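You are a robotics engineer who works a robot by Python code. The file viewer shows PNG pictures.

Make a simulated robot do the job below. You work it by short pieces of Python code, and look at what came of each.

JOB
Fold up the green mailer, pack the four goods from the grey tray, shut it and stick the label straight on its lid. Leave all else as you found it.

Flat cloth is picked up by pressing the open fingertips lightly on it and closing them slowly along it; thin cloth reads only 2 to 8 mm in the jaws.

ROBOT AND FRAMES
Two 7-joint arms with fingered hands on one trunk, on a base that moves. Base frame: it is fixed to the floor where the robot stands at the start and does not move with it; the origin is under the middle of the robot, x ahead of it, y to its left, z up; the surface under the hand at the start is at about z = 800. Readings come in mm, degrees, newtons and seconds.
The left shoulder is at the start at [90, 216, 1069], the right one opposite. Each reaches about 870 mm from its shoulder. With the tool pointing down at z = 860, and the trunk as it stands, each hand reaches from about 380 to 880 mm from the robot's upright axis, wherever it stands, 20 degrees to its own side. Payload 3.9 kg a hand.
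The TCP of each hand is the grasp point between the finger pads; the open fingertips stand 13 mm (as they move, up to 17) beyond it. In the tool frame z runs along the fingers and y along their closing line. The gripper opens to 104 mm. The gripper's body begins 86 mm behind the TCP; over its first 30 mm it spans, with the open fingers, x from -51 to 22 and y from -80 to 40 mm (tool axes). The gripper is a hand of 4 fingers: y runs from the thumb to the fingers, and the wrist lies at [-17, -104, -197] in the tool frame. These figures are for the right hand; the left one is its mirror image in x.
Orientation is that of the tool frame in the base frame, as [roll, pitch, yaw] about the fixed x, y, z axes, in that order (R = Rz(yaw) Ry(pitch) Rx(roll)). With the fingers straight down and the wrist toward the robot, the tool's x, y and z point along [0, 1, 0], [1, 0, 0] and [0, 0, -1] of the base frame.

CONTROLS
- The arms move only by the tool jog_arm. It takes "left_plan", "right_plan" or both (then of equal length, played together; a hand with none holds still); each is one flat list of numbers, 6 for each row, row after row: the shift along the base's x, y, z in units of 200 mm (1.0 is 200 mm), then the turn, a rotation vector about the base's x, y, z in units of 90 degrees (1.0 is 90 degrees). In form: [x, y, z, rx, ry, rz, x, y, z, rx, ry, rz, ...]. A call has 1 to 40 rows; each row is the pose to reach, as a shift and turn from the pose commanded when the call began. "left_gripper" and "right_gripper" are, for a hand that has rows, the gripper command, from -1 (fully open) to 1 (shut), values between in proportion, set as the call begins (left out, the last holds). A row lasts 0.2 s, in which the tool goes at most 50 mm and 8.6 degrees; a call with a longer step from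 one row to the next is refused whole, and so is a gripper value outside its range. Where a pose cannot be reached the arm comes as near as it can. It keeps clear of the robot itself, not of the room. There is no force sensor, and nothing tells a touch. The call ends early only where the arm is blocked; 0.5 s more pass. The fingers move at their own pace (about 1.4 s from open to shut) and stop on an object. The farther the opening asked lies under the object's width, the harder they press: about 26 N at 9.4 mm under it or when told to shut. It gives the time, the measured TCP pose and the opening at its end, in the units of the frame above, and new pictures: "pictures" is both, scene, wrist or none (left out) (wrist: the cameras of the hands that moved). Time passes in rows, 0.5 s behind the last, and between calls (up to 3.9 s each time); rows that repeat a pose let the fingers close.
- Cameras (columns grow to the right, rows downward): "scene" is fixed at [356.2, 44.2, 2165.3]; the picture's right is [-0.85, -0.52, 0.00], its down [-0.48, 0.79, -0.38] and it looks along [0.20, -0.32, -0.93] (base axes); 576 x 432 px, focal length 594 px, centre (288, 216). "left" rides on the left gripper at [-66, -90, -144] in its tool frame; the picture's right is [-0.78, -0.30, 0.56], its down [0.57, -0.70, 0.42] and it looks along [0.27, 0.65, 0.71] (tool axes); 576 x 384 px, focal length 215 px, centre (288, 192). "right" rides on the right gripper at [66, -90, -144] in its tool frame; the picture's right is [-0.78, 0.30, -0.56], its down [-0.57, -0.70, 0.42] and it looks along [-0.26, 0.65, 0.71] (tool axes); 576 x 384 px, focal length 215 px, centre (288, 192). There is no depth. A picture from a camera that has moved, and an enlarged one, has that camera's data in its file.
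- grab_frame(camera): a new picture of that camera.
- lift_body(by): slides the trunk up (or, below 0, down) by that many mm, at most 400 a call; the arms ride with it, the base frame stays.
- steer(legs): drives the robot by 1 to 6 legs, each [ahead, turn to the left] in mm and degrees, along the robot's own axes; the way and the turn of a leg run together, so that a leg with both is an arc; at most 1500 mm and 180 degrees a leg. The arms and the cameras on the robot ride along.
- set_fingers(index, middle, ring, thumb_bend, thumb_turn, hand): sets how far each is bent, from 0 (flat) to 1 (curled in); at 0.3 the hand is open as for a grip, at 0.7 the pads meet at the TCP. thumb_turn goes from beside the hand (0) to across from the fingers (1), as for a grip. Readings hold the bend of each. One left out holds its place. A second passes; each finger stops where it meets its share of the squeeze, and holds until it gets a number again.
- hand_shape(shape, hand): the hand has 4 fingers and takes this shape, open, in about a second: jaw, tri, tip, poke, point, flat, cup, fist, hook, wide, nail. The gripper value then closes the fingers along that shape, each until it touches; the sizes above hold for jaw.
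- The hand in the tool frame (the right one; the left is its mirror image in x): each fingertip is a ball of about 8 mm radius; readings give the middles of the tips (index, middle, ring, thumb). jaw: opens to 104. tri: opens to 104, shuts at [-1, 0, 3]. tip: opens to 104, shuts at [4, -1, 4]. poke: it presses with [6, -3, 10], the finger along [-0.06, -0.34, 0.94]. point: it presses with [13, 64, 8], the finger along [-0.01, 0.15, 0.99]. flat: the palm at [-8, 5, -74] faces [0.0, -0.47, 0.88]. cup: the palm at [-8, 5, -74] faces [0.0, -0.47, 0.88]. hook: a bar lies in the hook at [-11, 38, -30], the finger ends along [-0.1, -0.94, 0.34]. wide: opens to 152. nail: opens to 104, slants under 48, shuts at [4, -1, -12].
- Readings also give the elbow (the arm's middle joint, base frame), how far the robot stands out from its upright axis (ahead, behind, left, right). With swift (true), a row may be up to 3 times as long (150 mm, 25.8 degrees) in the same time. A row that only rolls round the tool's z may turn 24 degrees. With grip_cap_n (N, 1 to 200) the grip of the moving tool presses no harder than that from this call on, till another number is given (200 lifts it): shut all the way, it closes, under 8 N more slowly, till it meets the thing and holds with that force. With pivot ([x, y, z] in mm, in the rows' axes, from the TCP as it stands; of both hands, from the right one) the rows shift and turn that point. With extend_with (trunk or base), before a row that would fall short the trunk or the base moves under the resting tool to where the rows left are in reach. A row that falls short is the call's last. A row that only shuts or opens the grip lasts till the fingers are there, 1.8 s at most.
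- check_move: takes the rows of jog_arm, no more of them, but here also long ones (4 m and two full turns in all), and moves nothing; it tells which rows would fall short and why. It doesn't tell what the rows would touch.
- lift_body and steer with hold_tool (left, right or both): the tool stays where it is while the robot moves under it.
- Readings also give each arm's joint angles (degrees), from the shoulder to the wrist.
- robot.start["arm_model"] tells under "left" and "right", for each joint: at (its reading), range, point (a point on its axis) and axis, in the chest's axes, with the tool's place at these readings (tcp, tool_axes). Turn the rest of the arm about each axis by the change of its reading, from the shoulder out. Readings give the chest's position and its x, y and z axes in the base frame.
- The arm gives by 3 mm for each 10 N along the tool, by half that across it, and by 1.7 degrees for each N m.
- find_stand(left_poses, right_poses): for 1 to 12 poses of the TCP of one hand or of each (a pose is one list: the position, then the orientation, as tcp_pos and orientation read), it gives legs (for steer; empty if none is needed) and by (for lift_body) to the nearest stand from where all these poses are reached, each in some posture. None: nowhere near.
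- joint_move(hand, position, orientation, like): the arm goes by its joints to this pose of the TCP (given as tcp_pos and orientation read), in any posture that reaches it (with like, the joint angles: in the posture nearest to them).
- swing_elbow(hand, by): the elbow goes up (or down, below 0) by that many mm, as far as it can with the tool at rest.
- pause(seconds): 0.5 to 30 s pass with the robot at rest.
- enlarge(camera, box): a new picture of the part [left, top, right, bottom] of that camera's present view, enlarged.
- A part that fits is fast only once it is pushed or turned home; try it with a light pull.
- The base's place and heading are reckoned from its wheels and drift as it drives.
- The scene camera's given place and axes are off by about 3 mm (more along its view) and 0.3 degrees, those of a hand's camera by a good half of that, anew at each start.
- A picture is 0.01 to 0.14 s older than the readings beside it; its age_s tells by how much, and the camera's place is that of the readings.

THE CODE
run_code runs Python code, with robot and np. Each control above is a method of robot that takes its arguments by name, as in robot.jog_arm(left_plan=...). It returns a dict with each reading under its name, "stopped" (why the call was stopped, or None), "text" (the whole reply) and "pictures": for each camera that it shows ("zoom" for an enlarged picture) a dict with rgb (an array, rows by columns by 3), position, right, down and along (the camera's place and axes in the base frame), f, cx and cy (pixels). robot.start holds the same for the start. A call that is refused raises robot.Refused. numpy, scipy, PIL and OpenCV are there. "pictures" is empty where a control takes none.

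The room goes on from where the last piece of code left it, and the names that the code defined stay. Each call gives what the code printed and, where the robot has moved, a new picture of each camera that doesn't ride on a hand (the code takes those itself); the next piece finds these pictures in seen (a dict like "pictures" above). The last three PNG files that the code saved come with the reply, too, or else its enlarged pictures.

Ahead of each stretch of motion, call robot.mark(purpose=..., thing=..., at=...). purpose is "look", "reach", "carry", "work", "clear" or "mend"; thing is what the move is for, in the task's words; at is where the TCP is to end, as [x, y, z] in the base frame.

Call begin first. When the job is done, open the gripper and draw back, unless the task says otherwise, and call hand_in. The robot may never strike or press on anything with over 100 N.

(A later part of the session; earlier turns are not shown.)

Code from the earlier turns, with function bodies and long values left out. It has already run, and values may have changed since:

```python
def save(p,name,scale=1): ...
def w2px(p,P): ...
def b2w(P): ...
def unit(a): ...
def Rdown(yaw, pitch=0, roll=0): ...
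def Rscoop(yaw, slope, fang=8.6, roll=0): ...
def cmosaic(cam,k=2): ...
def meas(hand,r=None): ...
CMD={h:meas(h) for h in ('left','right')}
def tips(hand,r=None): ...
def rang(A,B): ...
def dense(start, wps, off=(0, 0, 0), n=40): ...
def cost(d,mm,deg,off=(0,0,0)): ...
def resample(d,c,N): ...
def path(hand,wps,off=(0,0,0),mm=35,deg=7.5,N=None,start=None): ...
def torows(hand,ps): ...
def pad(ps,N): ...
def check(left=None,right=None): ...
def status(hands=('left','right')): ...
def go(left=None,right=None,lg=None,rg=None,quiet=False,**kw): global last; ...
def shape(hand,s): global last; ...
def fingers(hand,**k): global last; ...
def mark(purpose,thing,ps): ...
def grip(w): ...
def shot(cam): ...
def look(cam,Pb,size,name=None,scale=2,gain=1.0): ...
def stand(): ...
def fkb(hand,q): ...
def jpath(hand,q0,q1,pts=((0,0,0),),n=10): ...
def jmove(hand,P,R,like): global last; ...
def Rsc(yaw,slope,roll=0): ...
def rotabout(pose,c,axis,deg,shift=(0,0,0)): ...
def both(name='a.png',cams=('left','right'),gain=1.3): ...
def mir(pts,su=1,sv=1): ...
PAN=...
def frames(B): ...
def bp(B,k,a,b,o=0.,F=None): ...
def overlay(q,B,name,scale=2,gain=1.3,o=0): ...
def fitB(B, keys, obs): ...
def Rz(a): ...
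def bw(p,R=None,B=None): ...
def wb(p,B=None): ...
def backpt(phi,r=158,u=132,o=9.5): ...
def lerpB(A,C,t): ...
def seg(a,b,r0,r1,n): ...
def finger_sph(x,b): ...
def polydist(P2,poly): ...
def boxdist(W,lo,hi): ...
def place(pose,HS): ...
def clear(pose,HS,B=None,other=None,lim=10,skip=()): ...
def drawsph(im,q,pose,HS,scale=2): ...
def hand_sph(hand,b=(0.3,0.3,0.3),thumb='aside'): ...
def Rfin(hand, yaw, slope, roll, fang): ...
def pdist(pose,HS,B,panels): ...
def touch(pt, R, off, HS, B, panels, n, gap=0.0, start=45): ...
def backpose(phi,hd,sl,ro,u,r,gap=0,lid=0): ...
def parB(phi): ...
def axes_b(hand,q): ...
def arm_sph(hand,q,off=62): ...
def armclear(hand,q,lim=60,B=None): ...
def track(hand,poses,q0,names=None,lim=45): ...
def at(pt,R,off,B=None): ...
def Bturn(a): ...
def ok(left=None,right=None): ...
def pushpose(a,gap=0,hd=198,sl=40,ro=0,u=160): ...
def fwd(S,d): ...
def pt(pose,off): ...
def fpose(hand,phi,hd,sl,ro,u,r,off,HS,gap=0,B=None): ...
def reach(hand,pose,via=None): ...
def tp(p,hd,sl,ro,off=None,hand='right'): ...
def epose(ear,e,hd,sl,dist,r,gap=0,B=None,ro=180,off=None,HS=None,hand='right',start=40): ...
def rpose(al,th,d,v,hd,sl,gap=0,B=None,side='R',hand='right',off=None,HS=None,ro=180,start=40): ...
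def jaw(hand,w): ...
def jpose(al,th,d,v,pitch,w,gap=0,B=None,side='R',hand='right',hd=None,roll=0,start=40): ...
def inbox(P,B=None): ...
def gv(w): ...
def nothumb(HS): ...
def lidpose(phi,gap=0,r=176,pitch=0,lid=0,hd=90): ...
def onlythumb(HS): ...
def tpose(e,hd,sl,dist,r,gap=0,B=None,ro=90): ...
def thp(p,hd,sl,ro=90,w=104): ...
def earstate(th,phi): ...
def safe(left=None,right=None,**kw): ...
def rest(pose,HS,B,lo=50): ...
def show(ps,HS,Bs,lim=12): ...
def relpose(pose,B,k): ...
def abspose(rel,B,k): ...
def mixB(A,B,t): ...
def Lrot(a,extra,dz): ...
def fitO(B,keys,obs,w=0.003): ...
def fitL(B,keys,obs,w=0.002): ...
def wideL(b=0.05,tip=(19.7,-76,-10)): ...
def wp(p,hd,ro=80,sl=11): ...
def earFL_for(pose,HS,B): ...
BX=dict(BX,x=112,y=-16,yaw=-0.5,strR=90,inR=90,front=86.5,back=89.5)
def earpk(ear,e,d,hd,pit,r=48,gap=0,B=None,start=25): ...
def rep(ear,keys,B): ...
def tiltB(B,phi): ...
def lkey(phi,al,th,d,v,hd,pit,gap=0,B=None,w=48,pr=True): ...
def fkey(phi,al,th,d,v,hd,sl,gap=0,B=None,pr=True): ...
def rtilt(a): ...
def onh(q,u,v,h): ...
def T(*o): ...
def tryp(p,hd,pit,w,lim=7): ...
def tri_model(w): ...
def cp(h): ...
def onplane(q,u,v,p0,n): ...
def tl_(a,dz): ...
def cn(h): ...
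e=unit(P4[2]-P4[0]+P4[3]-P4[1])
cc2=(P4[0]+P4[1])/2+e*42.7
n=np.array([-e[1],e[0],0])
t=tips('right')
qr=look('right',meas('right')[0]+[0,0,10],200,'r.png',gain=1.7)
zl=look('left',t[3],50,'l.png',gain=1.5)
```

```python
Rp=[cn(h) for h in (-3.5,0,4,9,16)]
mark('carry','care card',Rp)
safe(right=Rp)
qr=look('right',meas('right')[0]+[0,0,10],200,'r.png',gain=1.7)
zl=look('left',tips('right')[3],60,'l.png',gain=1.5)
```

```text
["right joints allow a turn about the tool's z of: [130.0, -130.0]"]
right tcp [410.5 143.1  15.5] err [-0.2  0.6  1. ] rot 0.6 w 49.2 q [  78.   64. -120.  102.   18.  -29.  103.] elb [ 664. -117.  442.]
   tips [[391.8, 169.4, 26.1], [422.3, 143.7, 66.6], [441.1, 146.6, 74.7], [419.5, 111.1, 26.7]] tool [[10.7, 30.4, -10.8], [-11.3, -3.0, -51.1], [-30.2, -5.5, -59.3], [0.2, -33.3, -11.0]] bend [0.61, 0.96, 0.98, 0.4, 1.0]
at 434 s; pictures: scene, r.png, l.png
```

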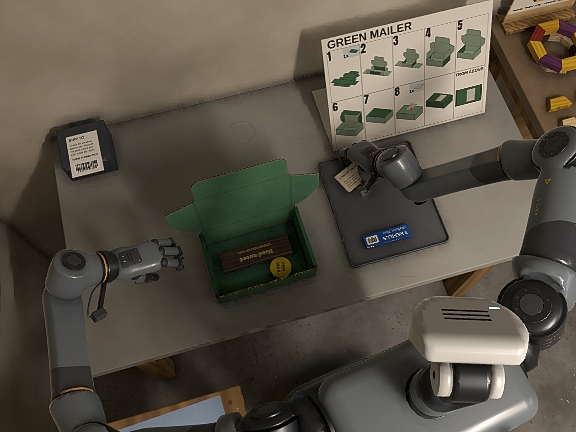

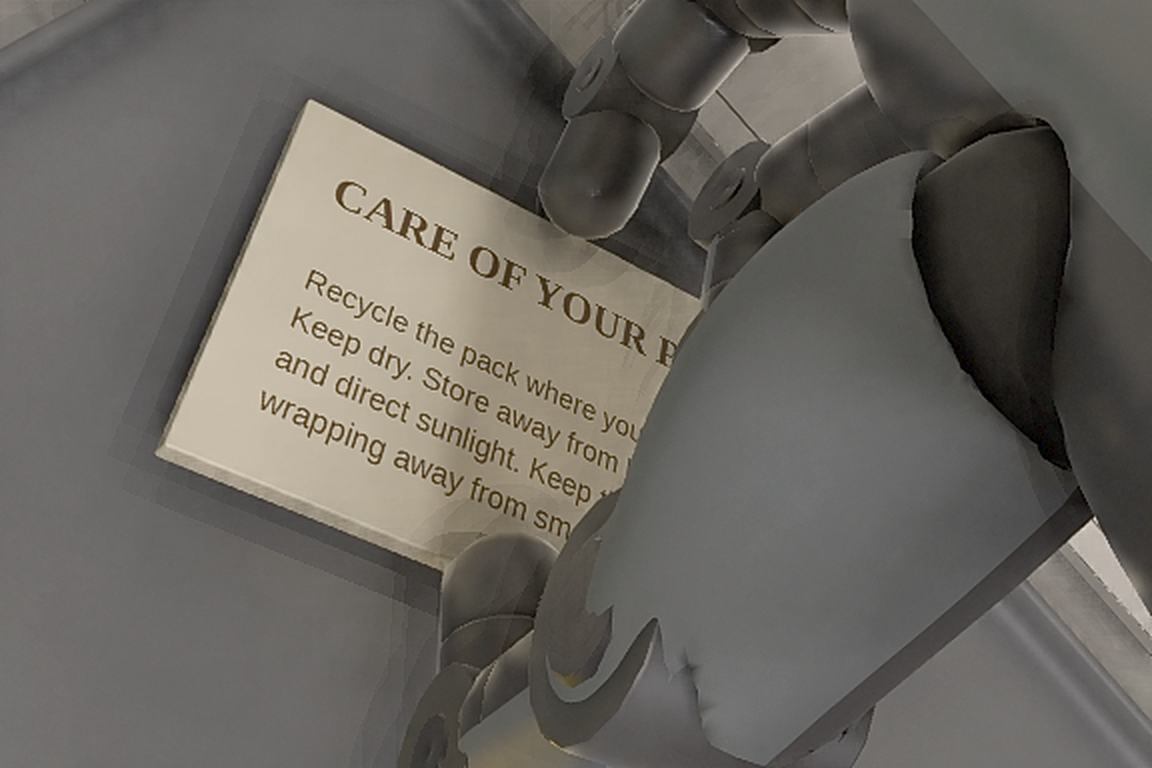

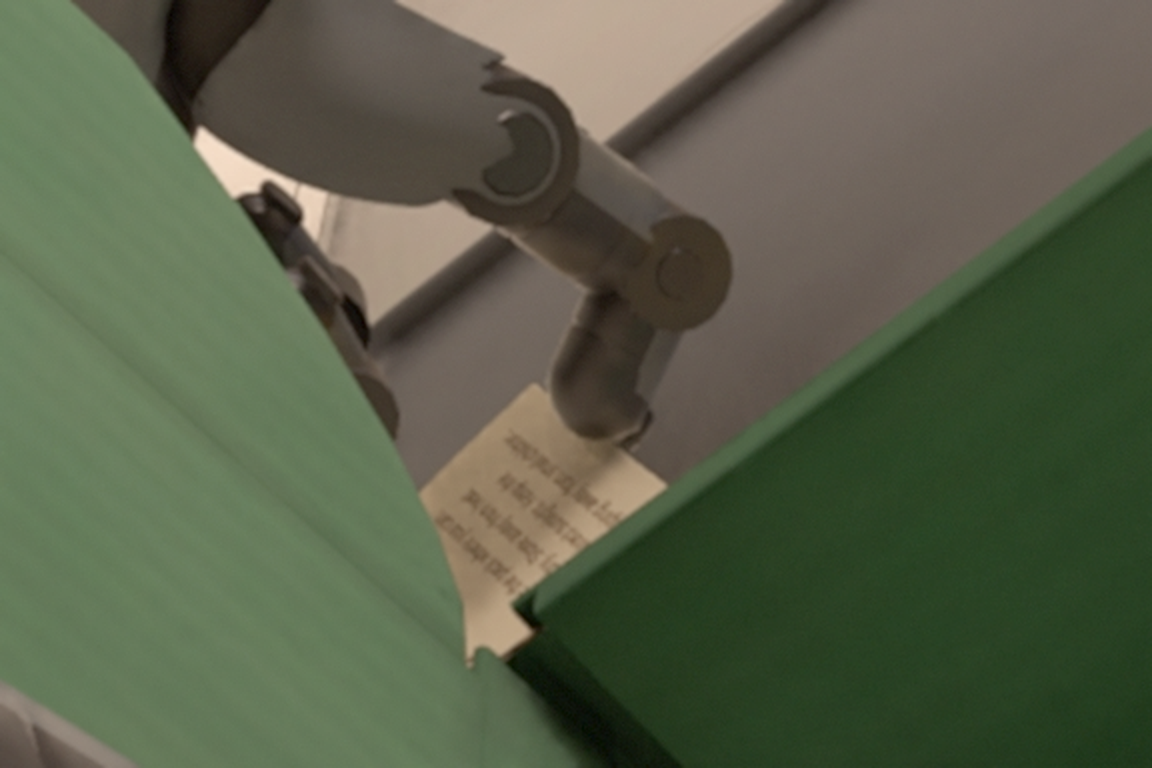

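```python
P5=[onh(qr,a/2,b/2,19.3) for a,b in [(166,445),(310,99),(440,563),(700,298)]]
e5=unit(P5[2]-P5[0]+P5[3]-P5[1]); a5=np.degrees(np.arctan2(e5[1],e5[0])); c5=(P5[0]+P5[1])/2+e5*42.7
m=meas('right'); offc=m[1].T@(c5-m[0]); print(a5,c5.round(1),offc.round(1))
c=CMD['right']; Rpl=Rz(BX['yaw']-a5)@c[1]; tgt=bw((-6,14,0)); pl=tgt-Rpl@offc; pl[2]=23.5
w=[(c[0]+[0,-2,16],c[1]),(np.array([402,105,72.]),c[1]),(np.array([375,30,104.]),Rz(-8)@c[1]),(np.array([290,-10,108.]),Rz(-15)@c[1]),(np.array([165,-4,108.]),Rpl),(pl+[6,-5,72],Rpl),(pl+[0,-1,42],Rpl)]
Rp=[(c[0]+[0,0,8],c[1])]; Rp+=path('right',w,mm=30,start=Rp[-1]); Rp+=path('right',[(pl+[0,0,7],Rpl)],mm=18,start=Rp[-1])+[(pl,Rpl)]
HN=hand_sph('right',(.42,.7,.7),80); CRD=(np.array([[a,b,2,3] for a in np.linspace(-40,46,6) for b in (-28,28)]),['card']*12)
for p in Rp: print(inbox(p[0]).round(),clear(p,HN,BX,lim=8,skip=('base','table','tray','goods')),clear(p,CRD,BX,lim=14,skip=('base','table','tray','goods')))
print(ok(None,Rp))
```

```text
25.609203552286058 [404.9 141.   19.3] [ 6.  -0.5 -3.8]
[294. 141.  22.] {} {}
[290. 126.  46.] {} {}
[285. 107.  68.] {} {}
[276.  83.  81.] {} {}
[266.  57.  92.] {} {}
[256.  32. 103.] {} {}
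[231.  19. 105.] {} {}
[204.   7. 106.] {} {}
[177.  -5. 108.] {} {}
[148.  -7. 108.] {} {}
[119.  -5. 108.] {} {}
[ 90.  -3. 108.] {} {}
[ 60.  -1. 108.] {} {}
[ 32.   3. 104.] {} {}
[ 6.  9. 94.] {} {}
[-0. 12. 66.] {} {}
[-0. 13. 48.] {} {}
[-0. 13. 30.] {'index/back': 8} {}
[-0. 13. 24.] {'index/back': 7, 'indextip/back': 8} {}
every row is in reach
at 434 s; pictures: scene
```

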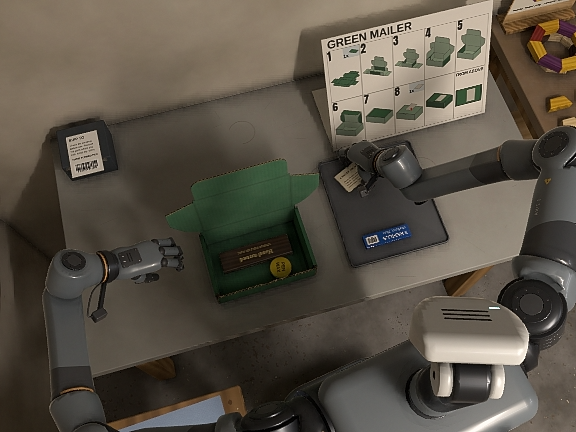

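```python
mark('carry','care card',Rp)
safe(right=Rp[:-1])
z=look('scene',(120,0,40),170,'s.png',gain=1.3); qr=look('right',meas('right')[0],300,'r.png',gain=1.9); ql=look('left',(120,0,40),220,'l.png',gain=1.5)
```

```text
["right joints allow a turn about the tool's z of: [80.0, -180.0]"]
right tcp [120.3   6.9  31.5] err [ 0.1 -1.3  1. ] rot 1.1 w 42.6 q [  85.   17. -108.   98.   46.  -77.  131.] elb [433. -71. 396.]
   tips [[114.3, 37.6, 42.2], [131.3, 4.2, 88.5], [150.5, -0.1, 96.2], [116.3, -24.9, 44.6]] tool [[10.2, 29.4, -11.1], [-11.1, -2.0, -57.0], [-30.7, -3.8, -64.8], [-0.4, -32.2, -12.6]] bend [0.63, 1.0, 1.0, 0.41, 1.0]
at 438 s; pictures: scene, s.png, r.png, l.png
```

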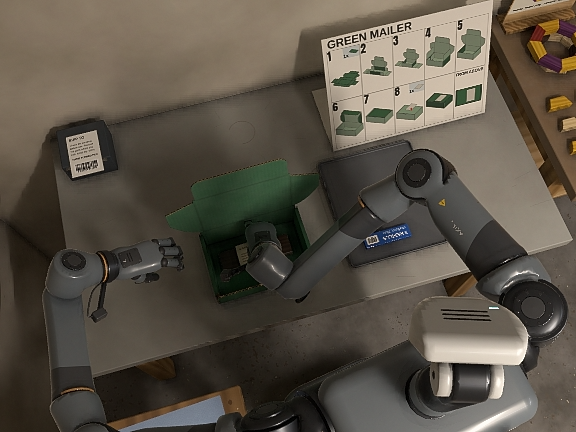

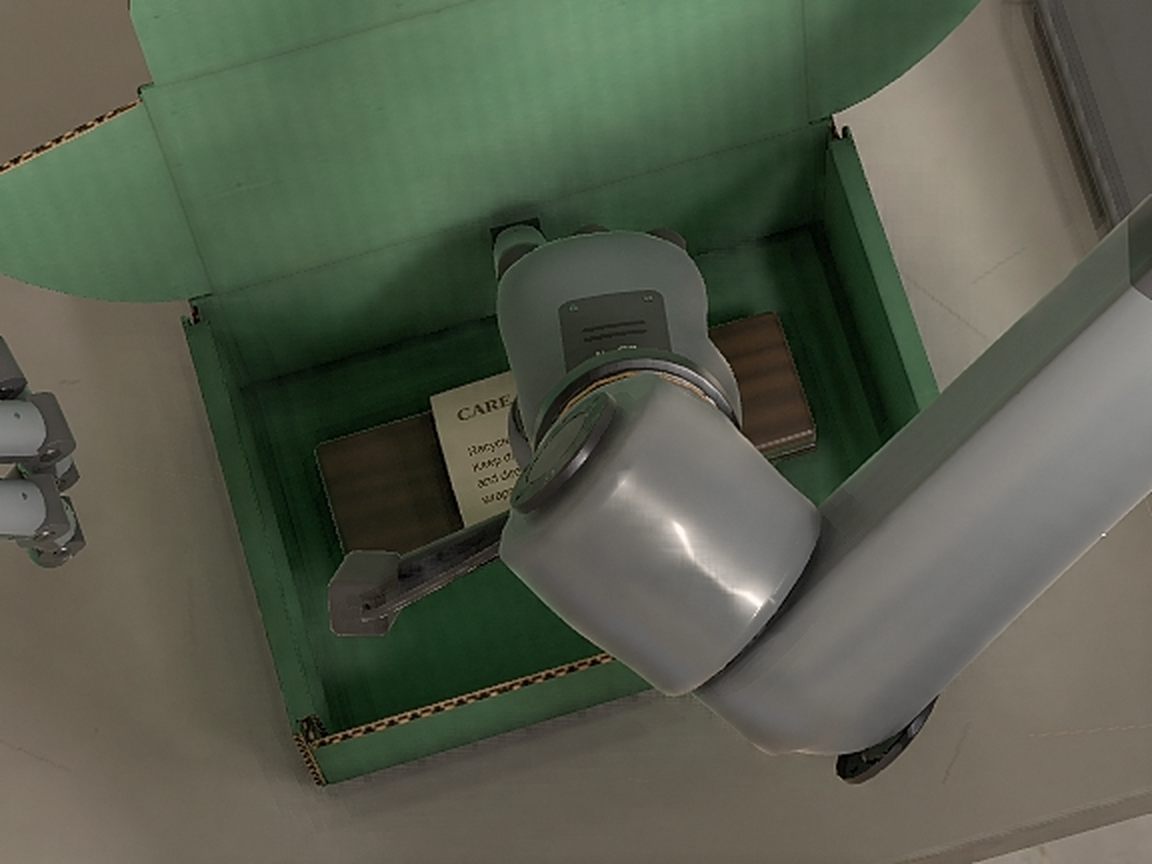

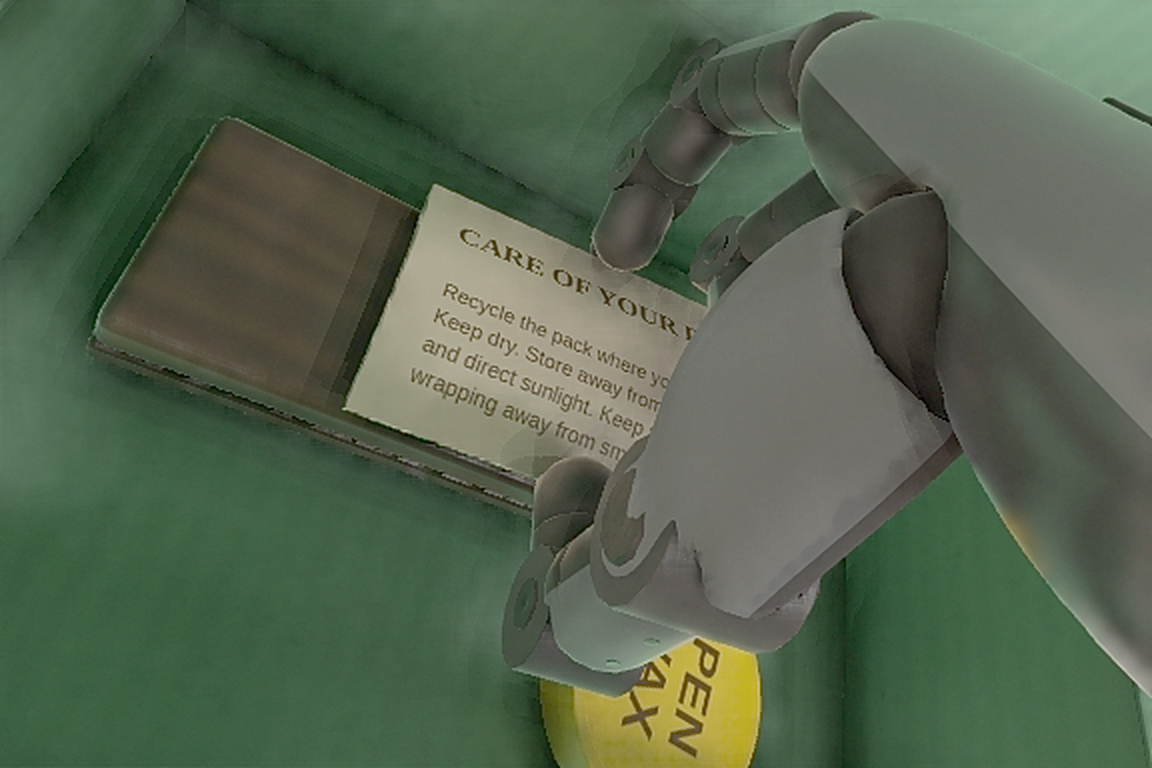

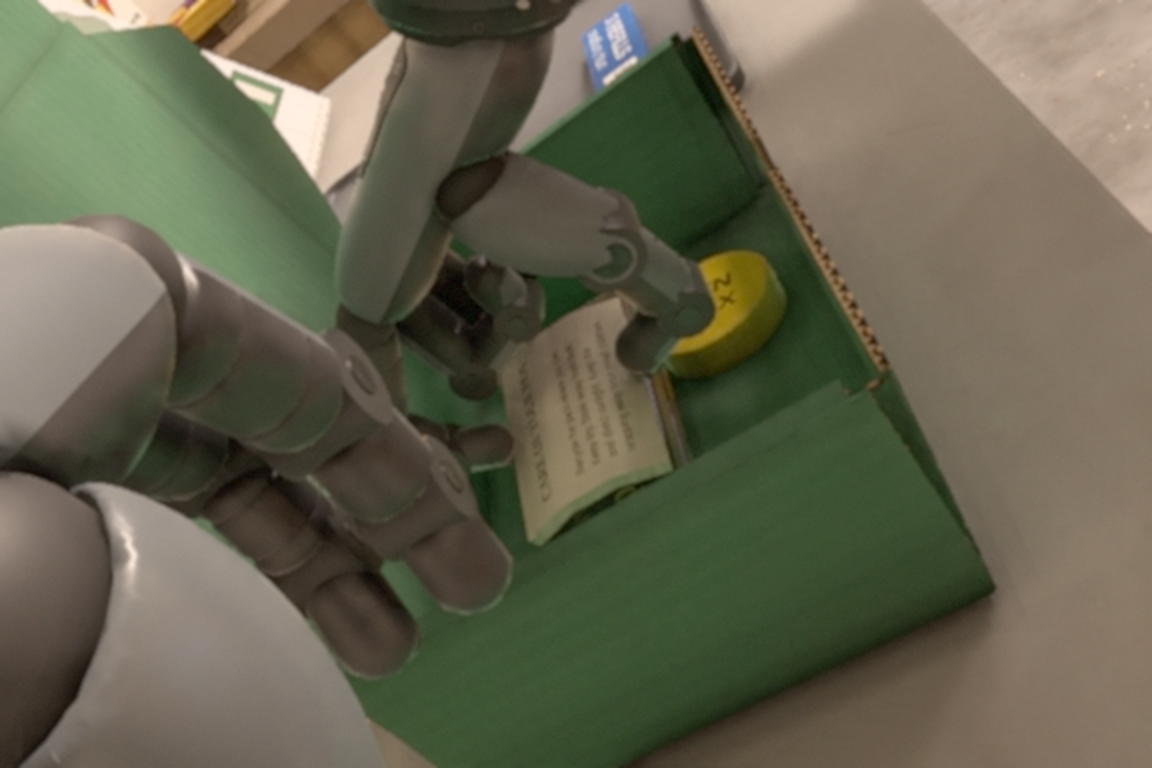

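```python
safe(right=[(pl+[0,0,3],Rpl),(pl+[0,0,0.5],Rpl)],rg=1,grip_cap_n=6)
ql=look('left',(120,0,35),140,'a.png',gain=1.6)
mark('clear','care card',pl+[0,0,30])
safe(right=[(pl+[0,0,0.5],Rpl),(pl+[0,0,1.5],Rpl)],rg=gv(56))
ql=look('left',(120,0,35),140,'l.png',gain=1.6); qr=look('right',meas('right')[0],300,'r.png',gain=1.9)
```

```text
["right joints allow a turn about the tool's z of: [80.0, -180.0]"]
right tcp [119.7   7.3  25. ] err [-0.5 -0.9  1. ] rot 1.1 w 49.2 q [  84.   17. -108.   98.   45.  -77.  132.] elb [430. -70. 393.]
   tips [[113.7, 38.0, 35.2], [130.8, 4.6, 82.0], [150.0, 0.2, 89.7], [114.3, -23.6, 37.8]] tool [[10.2, 29.4, -10.6], [-11.1, -2.0, -57.0], [-30.7, -3.8, -64.8], [1.1, -31.5, -12.3]] bend [0.61, 1.0, 1.0, 0.4, 1.0]
["right joints allow a turn about the tool's z of: [80.0, -180.0]"]
right tcp [119.9   6.   25.8] err [-0.3 -2.2  0.8] rot 1.1 w 56.1 q [  84.   17. -108.   98.   45.  -77.  132.] elb [430. -73. 394.]
   tips [[114.2, 42.7, 30.6], [130.7, 1.1, 71.3], [149.2, -4.1, 81.2], [112.9, -30.6, 34.4]] tool [[10.7, 35.5, -5.3], [-11.2, -4.1, -45.5], [-30.2, -6.8, -55.4], [1.9, -37.3, -8.0]] bend [0.54, 0.93, 0.96, 0.4, 1.0]
at 440 s; pictures: scene, a.png, l.png, r.png
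```

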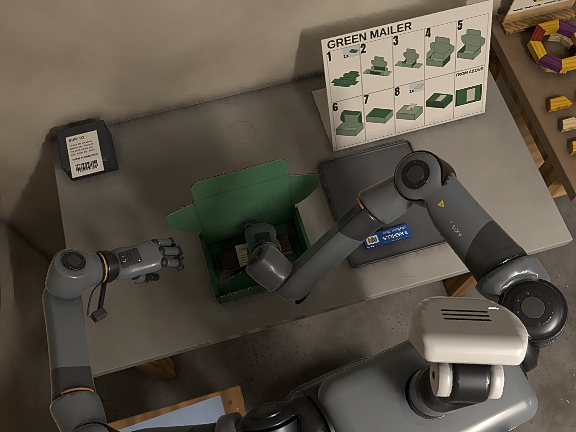

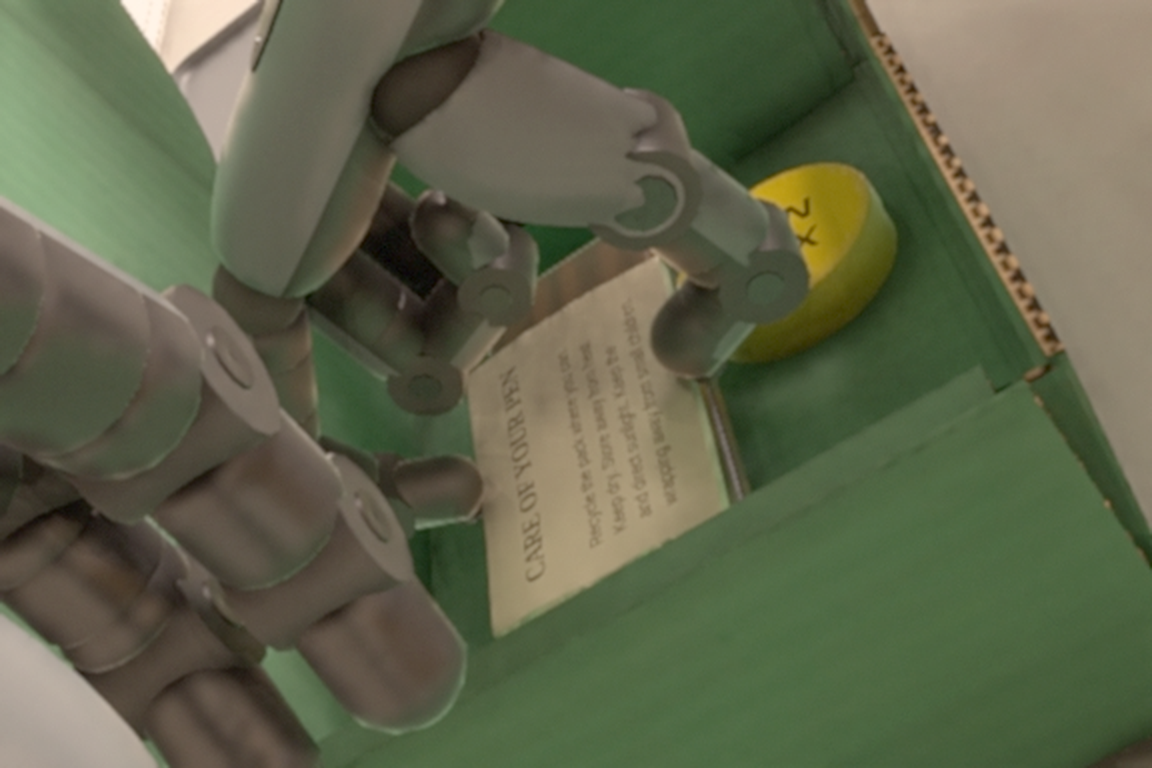

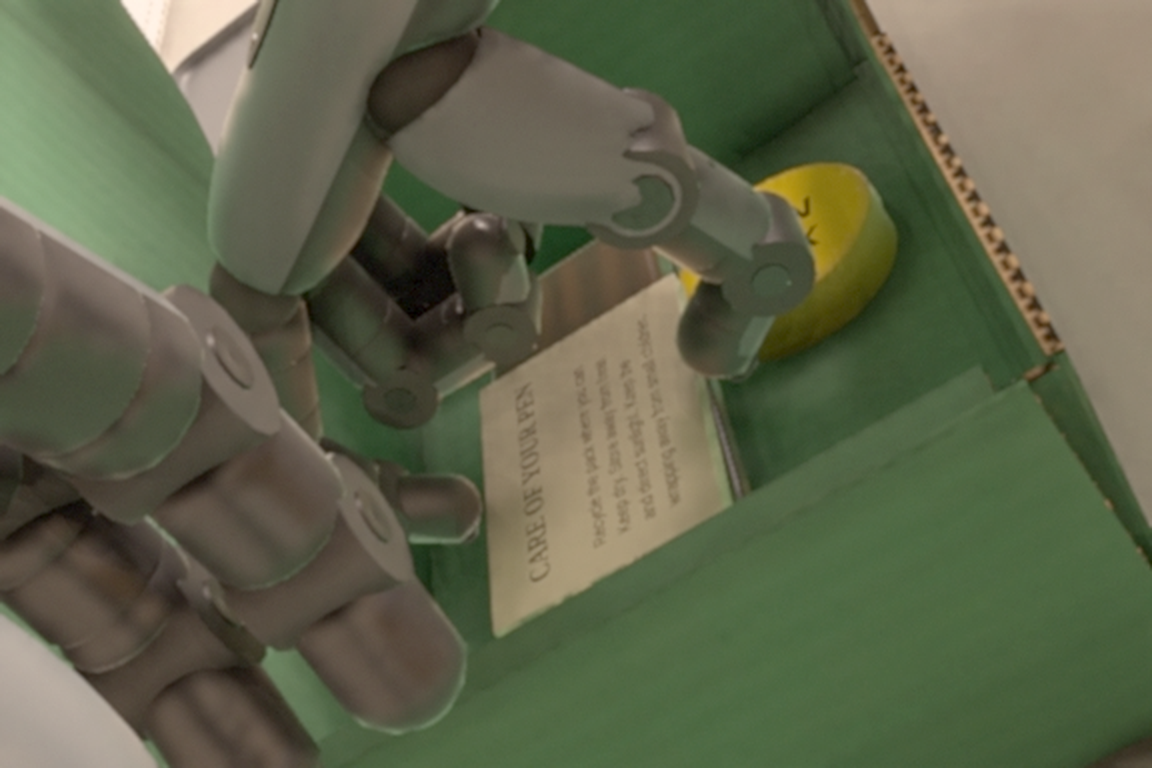

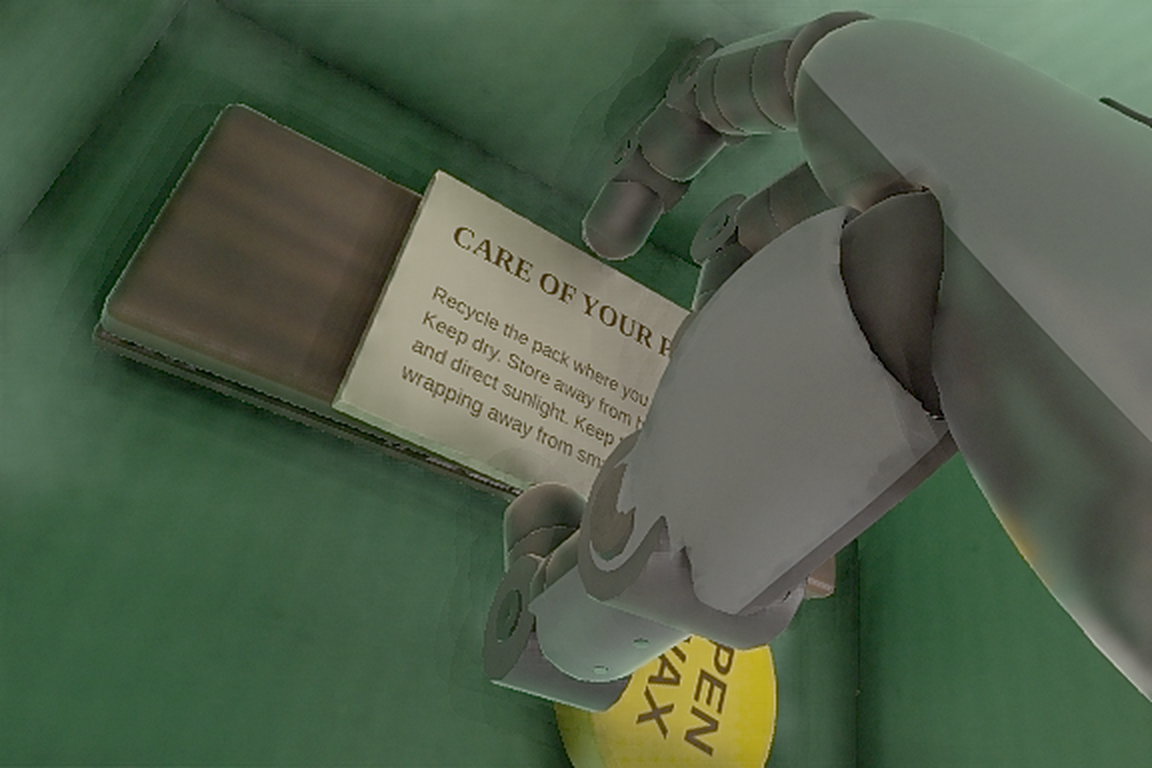

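```python
print(PAN)
qs=shot('scene'); save(qs,'s.png',2)
ql=shot('left'); save(ql,'l.png',2)
z=look('scene',[430,-20,10],110,'z.png')
status()
```

```text
{'base': (None, None, None, [(-117.5, -75), (117.5, -75), (117.5, 75), (-117.5, 75)]), 'front': ('base', (0, -75), (-1, 0), [(-114.5, -75), (-114.5, -150.5), (114.5, -150.5), (114.5, -75)]), 'back': ('base', (0, 75), (1, 0), [(-114.5, 75), (-114.5, 150), (114.5, 150), (114.5, 75)]), 'lid': ('back', (0, 150), (1, 0), [(-107, 150), (-107, 296), (107, 296), (107, 150)]), 'tuck': ('lid', (0, 296), (1, 0), [(-102, 296), (-102, 346), (-96, 360), (-82, 366), (82, 366), (96, 360), (102, 346), (102, 296)]), 'earFR': ('front', (114.5, 0), (0, -1), [(114.5, -78), (181, -78), (185, -82), (185, -132), (160, -145), (114.5, -148)]), 'earBR': ('back', (114.5, 0), (0, -1), [(114.5, 78), (181, 78), (185, 82), (185, 132), (160, 145), (114.5, 148)]), 'dustR': ('lid', (106.5, 0), (0, -1), [(107, 152.5), (120, 155), (130, 161), (140, 169), (150, 180), (162, 197), (173, 214), (173, 267), (107, 290)]), 'outR': ('base', (117.5, 0), (0, -1), [(117.5, -76.5), (193.5, -76.5), (193.5, 76.5), (117.5, 76.5)]), 'strR': ('outR', (193.5, 0), (0, -1), [(193.5, -72), (200.5, -72), (200.5, 72), (193.5, 72)]), 'inR': ('strR', (200.5, 0), (0, -1), [(200.5, -72), (273.5, -69.5), (273.5, -54), (276.5, -52), (276.5, -27), (273.5, -25), (273.5, 25), (276.5, 27), (276.5, 52), (273.5, 54), (273.5, 69.5), (200.5, 72)]), 'earFL': ('front', (-114.5, 0), (0, 1), [(-114.5, -78), (-181, -78), (-185, -82), (-185, -132), (-160, -145), (-114.5, -148)]), 'earBL': ('back', (-114.5, 0), (0, 1), [(-114.5, 78), (-181, 78), (-185, 82), (-185, 132), (-160, 145), (-114.5, 148)]), 'dustL': ('lid', (-106.5, 0), (0, 1), [(-107, 152.5), (-120, 155), (-130, 161), (-140, 169), (-150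, 180), (-162, 197), (-173, 214), (-173, 267), (-107, 290)]), 'outL': ('base', (-117.5, 0), (0, 1), [(-117.5, -76.5), (-193.5, -76.5), (-193.5, 76.5), (-117.5, 76.5)]), 'strL': ('outL', (-193.5, 0), (0, 1), [(-193.5, -72), (-200.5, -72), (-200.5, 72), (-193.5, 72)]), 'inL': ('strL', (-200.5, 0), (0, 1), [(-200.5, -72), (-273.5, -69.5), (-273.5, -54), (-276.5, -52), (-276.5, -27), (-273.5, -25), (-273.5, 25), (-276.5, 27), (-276.5, 52), (-273.5, 54), (-273.5, 69.5), (-200.5, 72)])}
left tcp [-84.3 -15.2 128.9] err [ 0.7 -0.2 -1.1] rot 0.2 w 39.8 q [ 25.  74. -40.  76. -45.  75.  79.] elb [-220. -362.  344.]
   tips [[-55.5, -19.5, 133.1], [-59.3, 0.1, 132.1], [-63.2, 21.2, 137.2], [-111.3, -19.7, 118.2]] tool [[-9.2, 27.8, 3.5], [10.7, 27.1, 4.4], [32.2, 28.4, -0.4], [0.2, -29.2, 2.8]] bend [0.54, 0.55, 0.55, 0.55, 1.0]
right tcp [119.9   6.   25.8] err [-0.3 -2.2  0.8] rot 1.1 w 56.1 q [  84.   17. -108.   98.   45.  -77.  132.] elb [430. -73. 394.]
   tips [[114.2, 42.7, 30.6], [130.7, 1.1, 71.3], [149.2, -4.1, 81.2], [112.9, -30.6, 34.4]] tool [[10.7, 35.5, -5.3], [-11.2, -4.1, -45.5], [-30.2, -6.8, -55.4], [1.9, -37.3, -8.0]] bend [0.54, 0.93, 0.96, 0.4, 1.0]
at 440 s; pictures: s.png, l.png, z.png
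```

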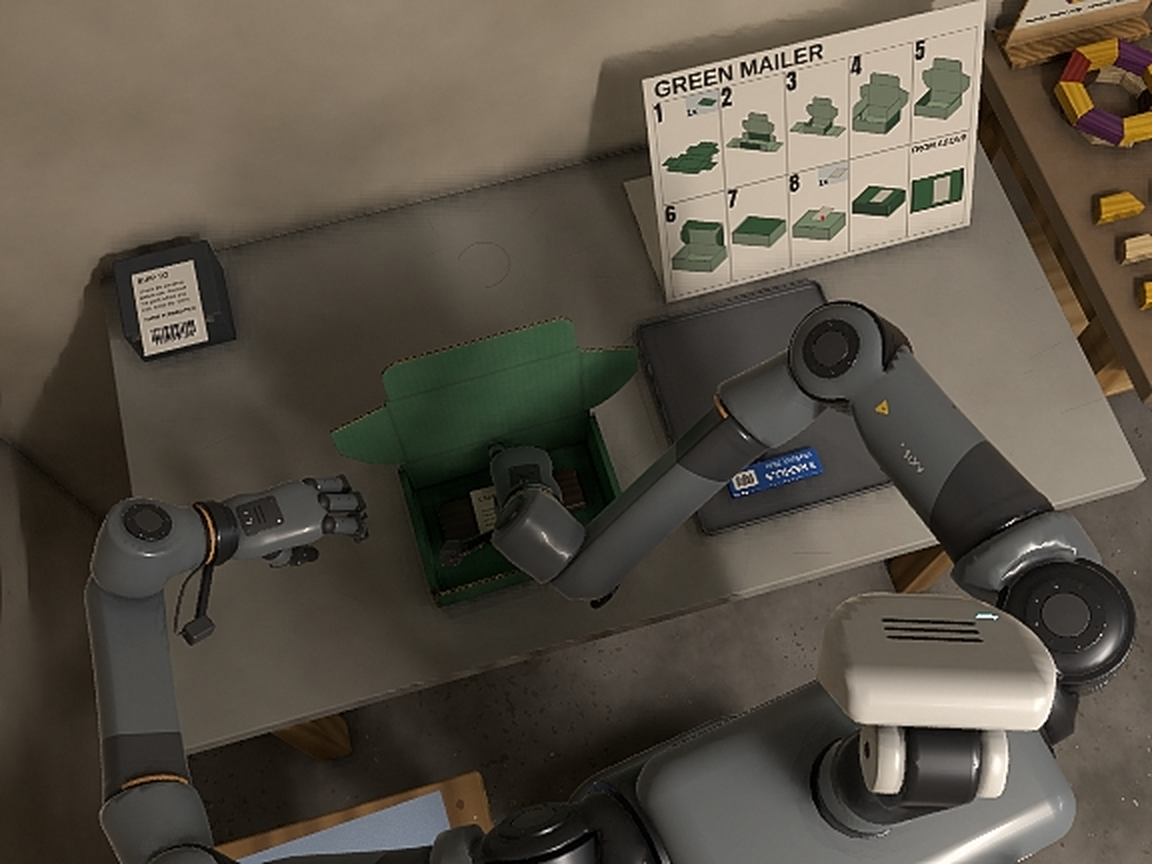

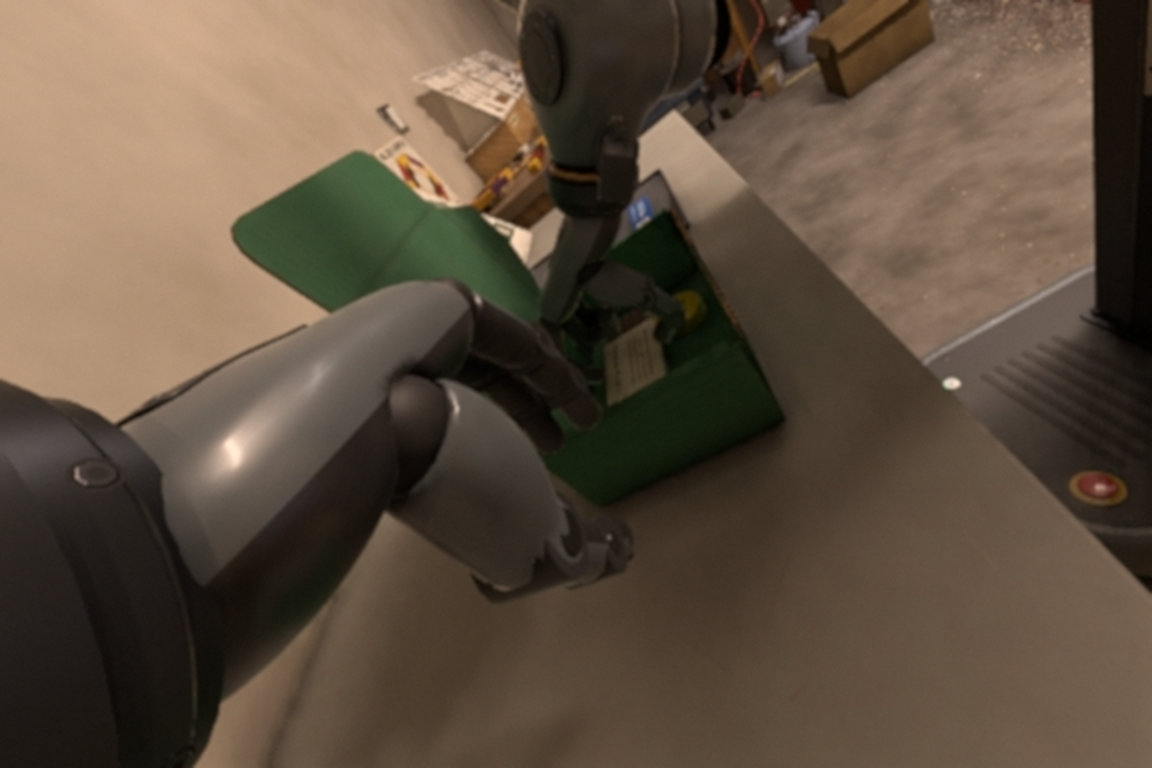

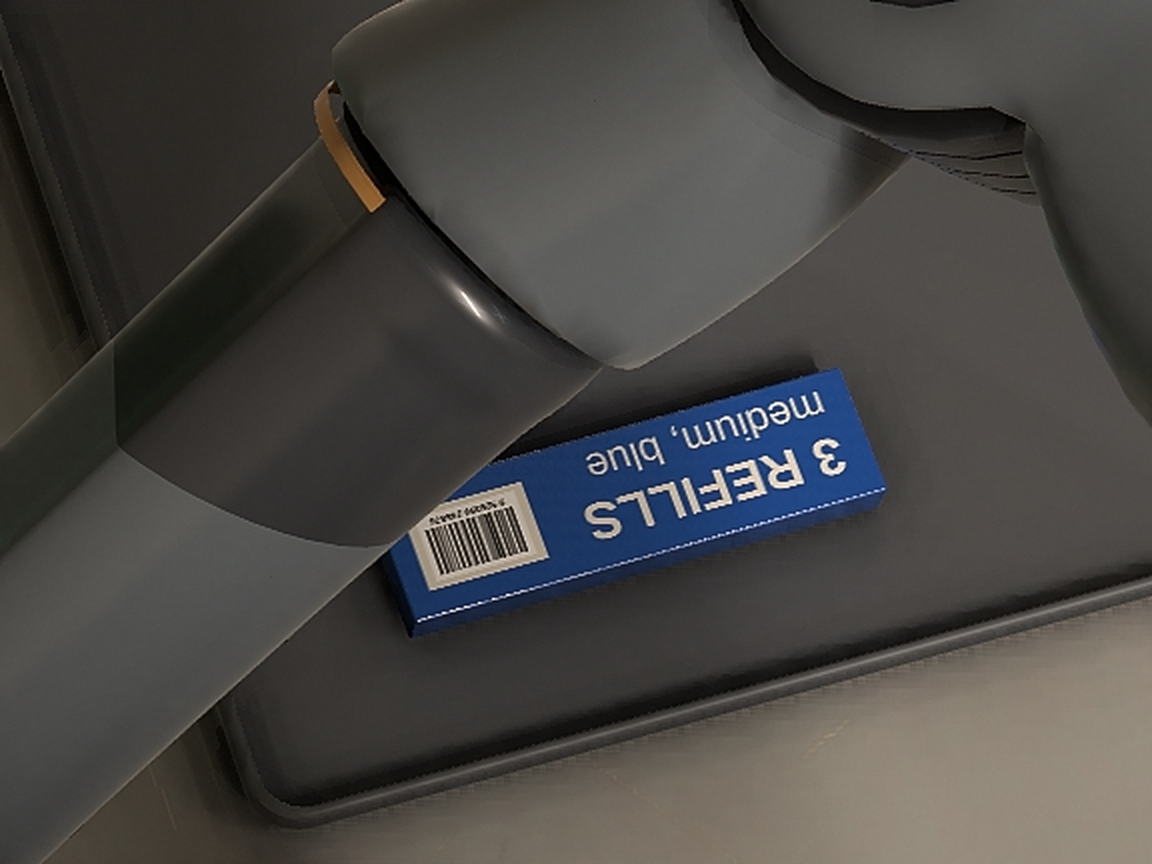

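```python
c=[onh(z,x/2,y/2,15) for x,y in [(415,622),(886,488),(838,368)]]
print(np.round(c,1), (c[0]+c[2])/2, np.degrees(np.arctan2(*(c[1]-c[0])[1::-1])))
P0,R0=CMD['right']
ps=path('right',[(P0+[0,-3,45],R0),(P0+[8,-22,85],R0),(np.array([240,-32,128.]),Rdown(86)),(np.array([390,-37,105.]),Rdown(90)),(np.array([424,-37,80.]),Rdown(90))],mm=42)
HS=jaw('right',56)[0]
for p in ps: print(p[0].round(),clear(p,HS,BX,lim=8,skip=('base',)))
print(ok(right=ps))
```

```text
[[376.9 -52.3  15. ]
 [492.3 -50.9  15. ]
 [491.9 -19.7  15. ]] [434.374303   -36.00582838  15.        ] 0.700488915914231
[120.   6.  65.] {}
[126.  -9. 101.] {}
[157. -18. 115.] {}
[196. -25. 121.] {}
[235. -31. 127.] {}
[274. -33. 123.] {}
[313. -34. 117.] {}
[353. -36. 111.] {}
[392. -37. 104.] {}
[424. -37.  80.] {}
every row is in reach
at 440 s; pictures: scene
```

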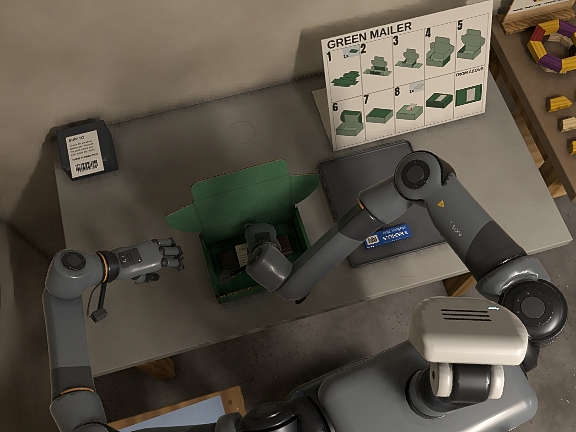

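```python
mark('clear','care card',ps[1][0])
mark('reach','refills',np.array([426,-37,14.5]))
safe(right=ps,quiet=True)
shape('right','jaw'); status(('right',))
qr=shot('right'); save(qr,'r.png',2)
z=look('scene',[120,0,30],130,'z.png',gain=1.4)
zl=look('left',[120,5,28],190,'zl.png',gain=1.4)
```

```text
["right joints allow a turn about the tool's z of: [70.0, -260.0]"]
right tcp [424.1 -38.2  81.7] err [ 0.1 -1.2  1.7] rot 0.9 w 94.8 q [-12.  41. -32. 140.  -2. -82.  54.] elb [ 677. -379.  197.]
   tips [[411.6, 21.0, 78.0], [434.6, 16.9, 77.2], [457.9, 15.2, 79.8], [424.4, -97.6, 81.5]] tool [[12.1, 59.3, 2.9], [-10.9, 55.1, 3.7], [-34.2, 53.1, 1.2], [0.2, -59.4, 1.0]] bend [0.3, 0.34, 0.35, 0.3, 0.98]
at 447 s; pictures: scene, r.png, z.png, zl.png
```

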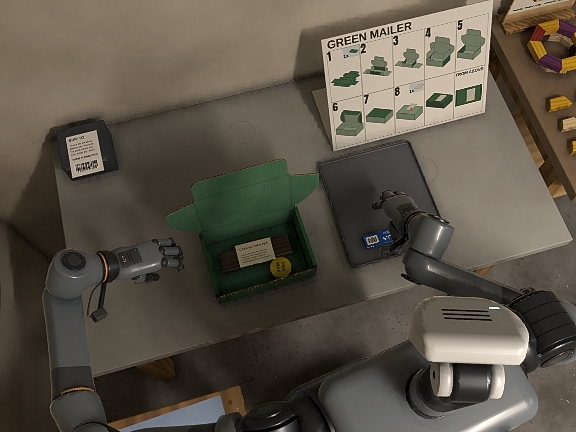

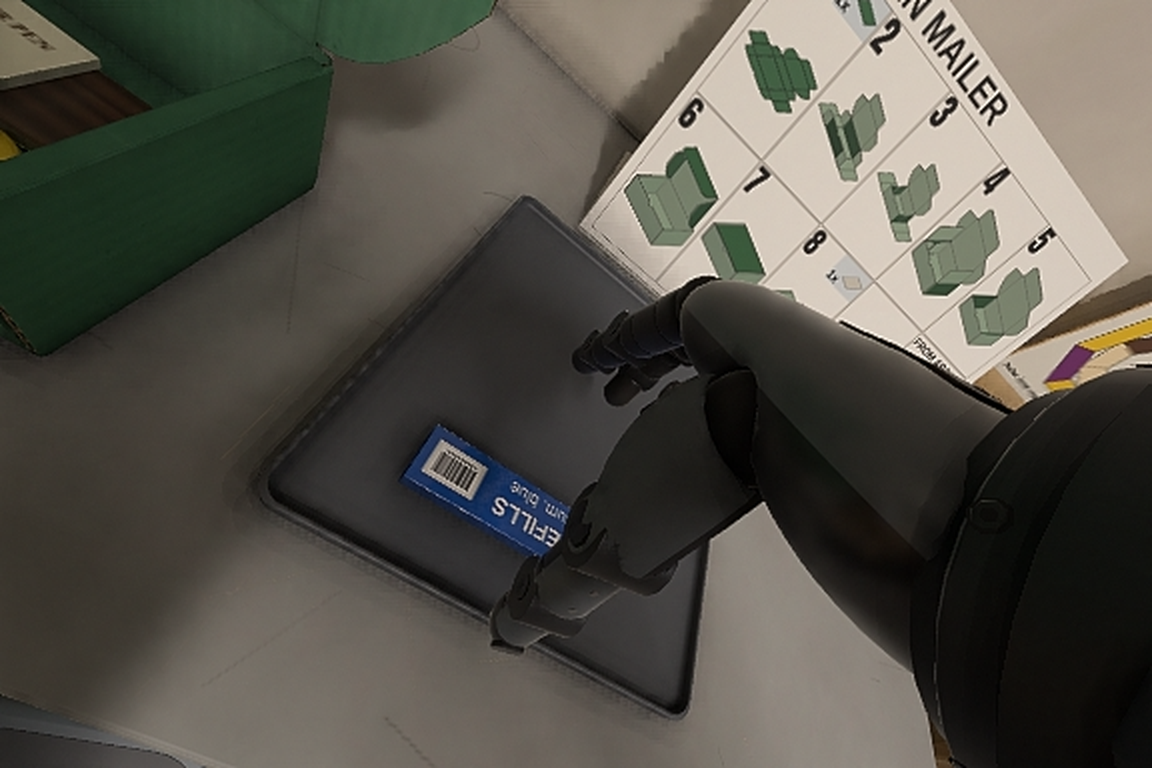

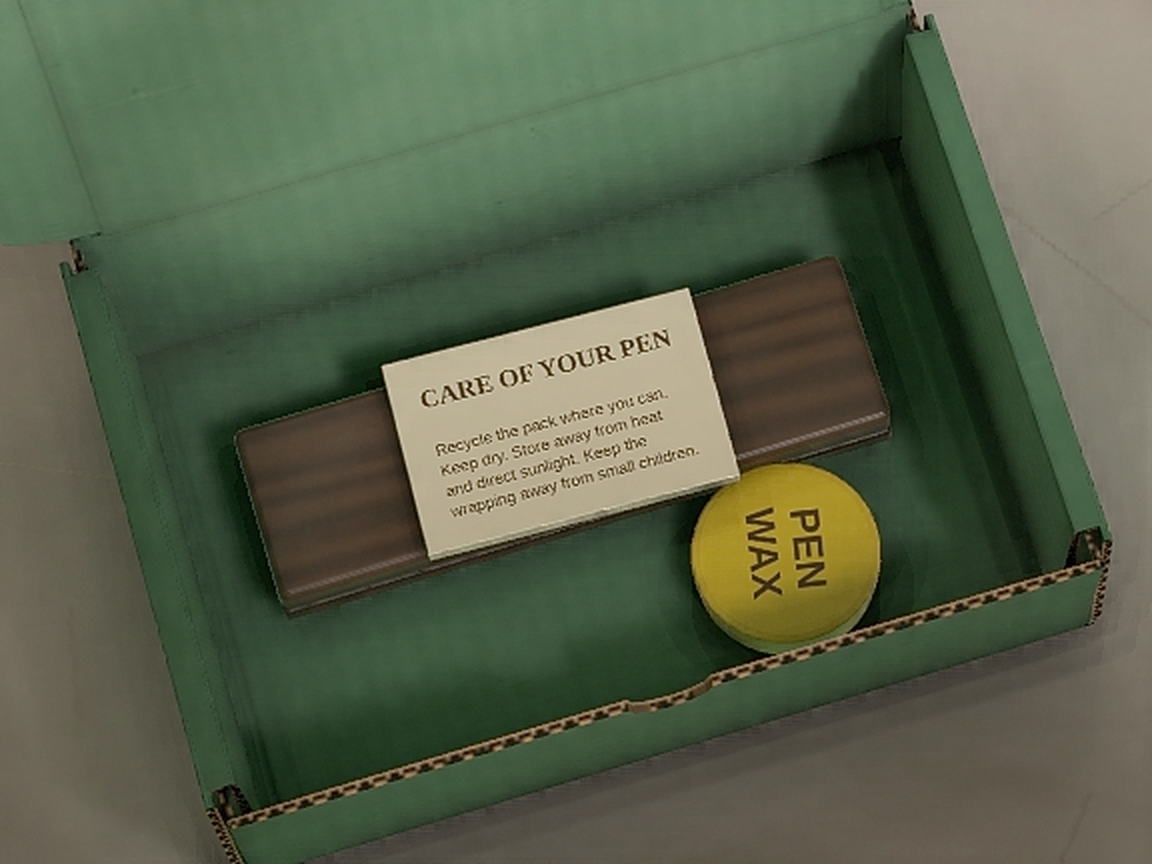

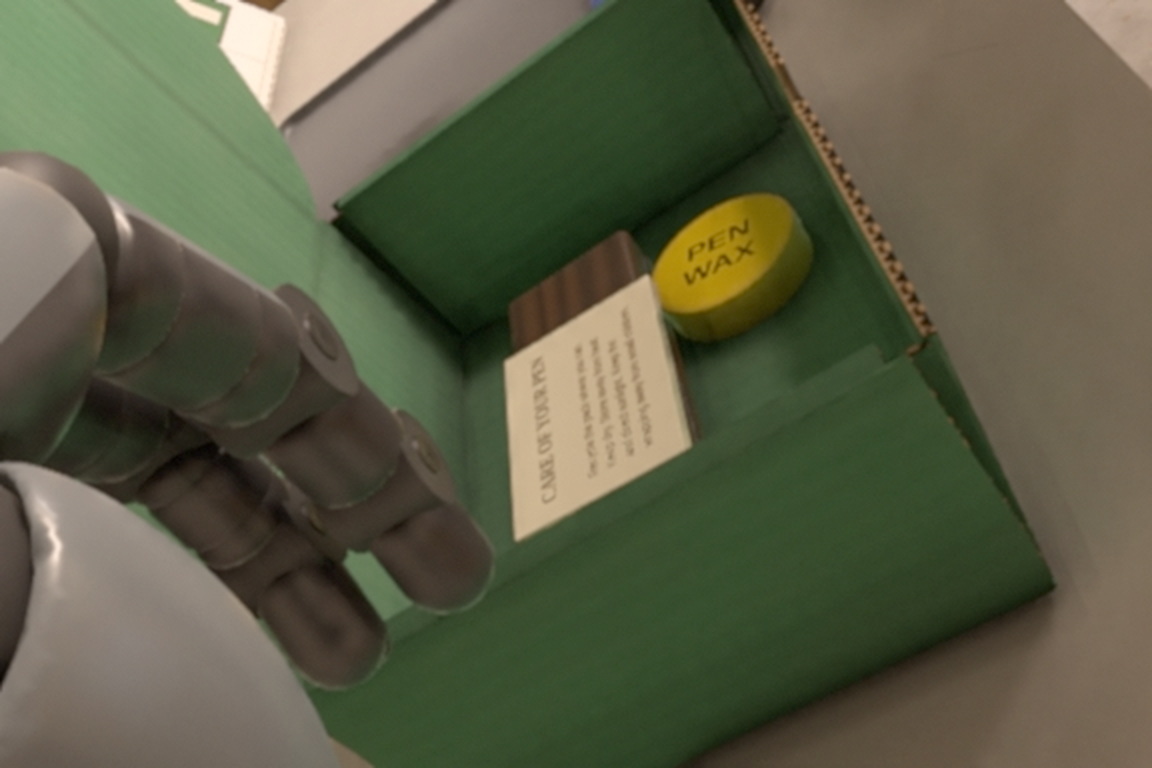

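```python
print(onh(qr,220,212,15),onh(qr,201,238,15))
zbox=z
cc=[inbox(onh(z,x/2,y/2,28)) for x,y in [(382,365),(689,289),(739,478),(428,553)]]; print(np.round(cc,1),np.mean(cc,0))
G=(np.array([426.,-36.5,14.]),Rdown(90.7))
ps=path('right',[(np.array([426,-36.5,40.]),G[1]),G],mm=14)
mark('reach','refills',ps)
safe(right=ps,rg=gv(52),grip_cap_n=10)
go(right=[G],rg=1.0)
zr=look('right',[426,-37,10],220,'zr.png',gain=1.5)
```

```text
[373.95807939 -18.58486214  15.        ] [372.85978303 -51.71516206  15.        ]
[[-45.6  40.8  28. ]
 [ 39.5  37.4  28. ]
 [ 37.  -18.   28. ]
 [-47.8 -13.7  28. ]] [-4.24099146 11.65141858 28.        ]
["right joints allow a turn about the tool's z of: [80.0, -260.0]"]
right tcp [426.6 -37.1  16.3] err [ 0.6 -0.6  2.3] rot 0.7 w 52.3 q [-15.  41. -35. 130.  -7. -71.  56.] elb [ 675. -398.  197.]
   tips [[415.6, -3.7, 12.0], [436.3, -1.0, 11.4], [456.8, -2.3, 16.6], [427.1, -69.3, 13.7]] tool [[10.4, 33.7, 3.9], [-10.3, 36.0, 4.5], [-30.8, 34.3, -0.7], [0.0, -32.1, 3.0]] bend [0.5, 0.49, 0.5, 0.5, 1.0]
["right joints allow a turn about the tool's z of: [80.0, -260.0]"]
right tcp [426.8 -37.6  16.4] err [ 0.8 -1.1  2.4] rot 0.7 w 27.9 q [-15.  41. -35. 131.  -7. -70.  56.] elb [ 676. -398.  193.]
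   tips [[418.0, -16.9, 12.3], [436.9, -15.8, 12.3], [457.6, -17.6, 15.3], [427.4, -62.0, 13.6]] tool [[8.5, 20.9, 3.9], [-10.4, 21.7, 3.9], [-31.1, 19.5, 0.8], [-0.2, -24.4, 3.1]] bend [0.59, 0.6, 0.61, 0.59, 1.0]
at 450 s; pictures: scene, zr.png
```

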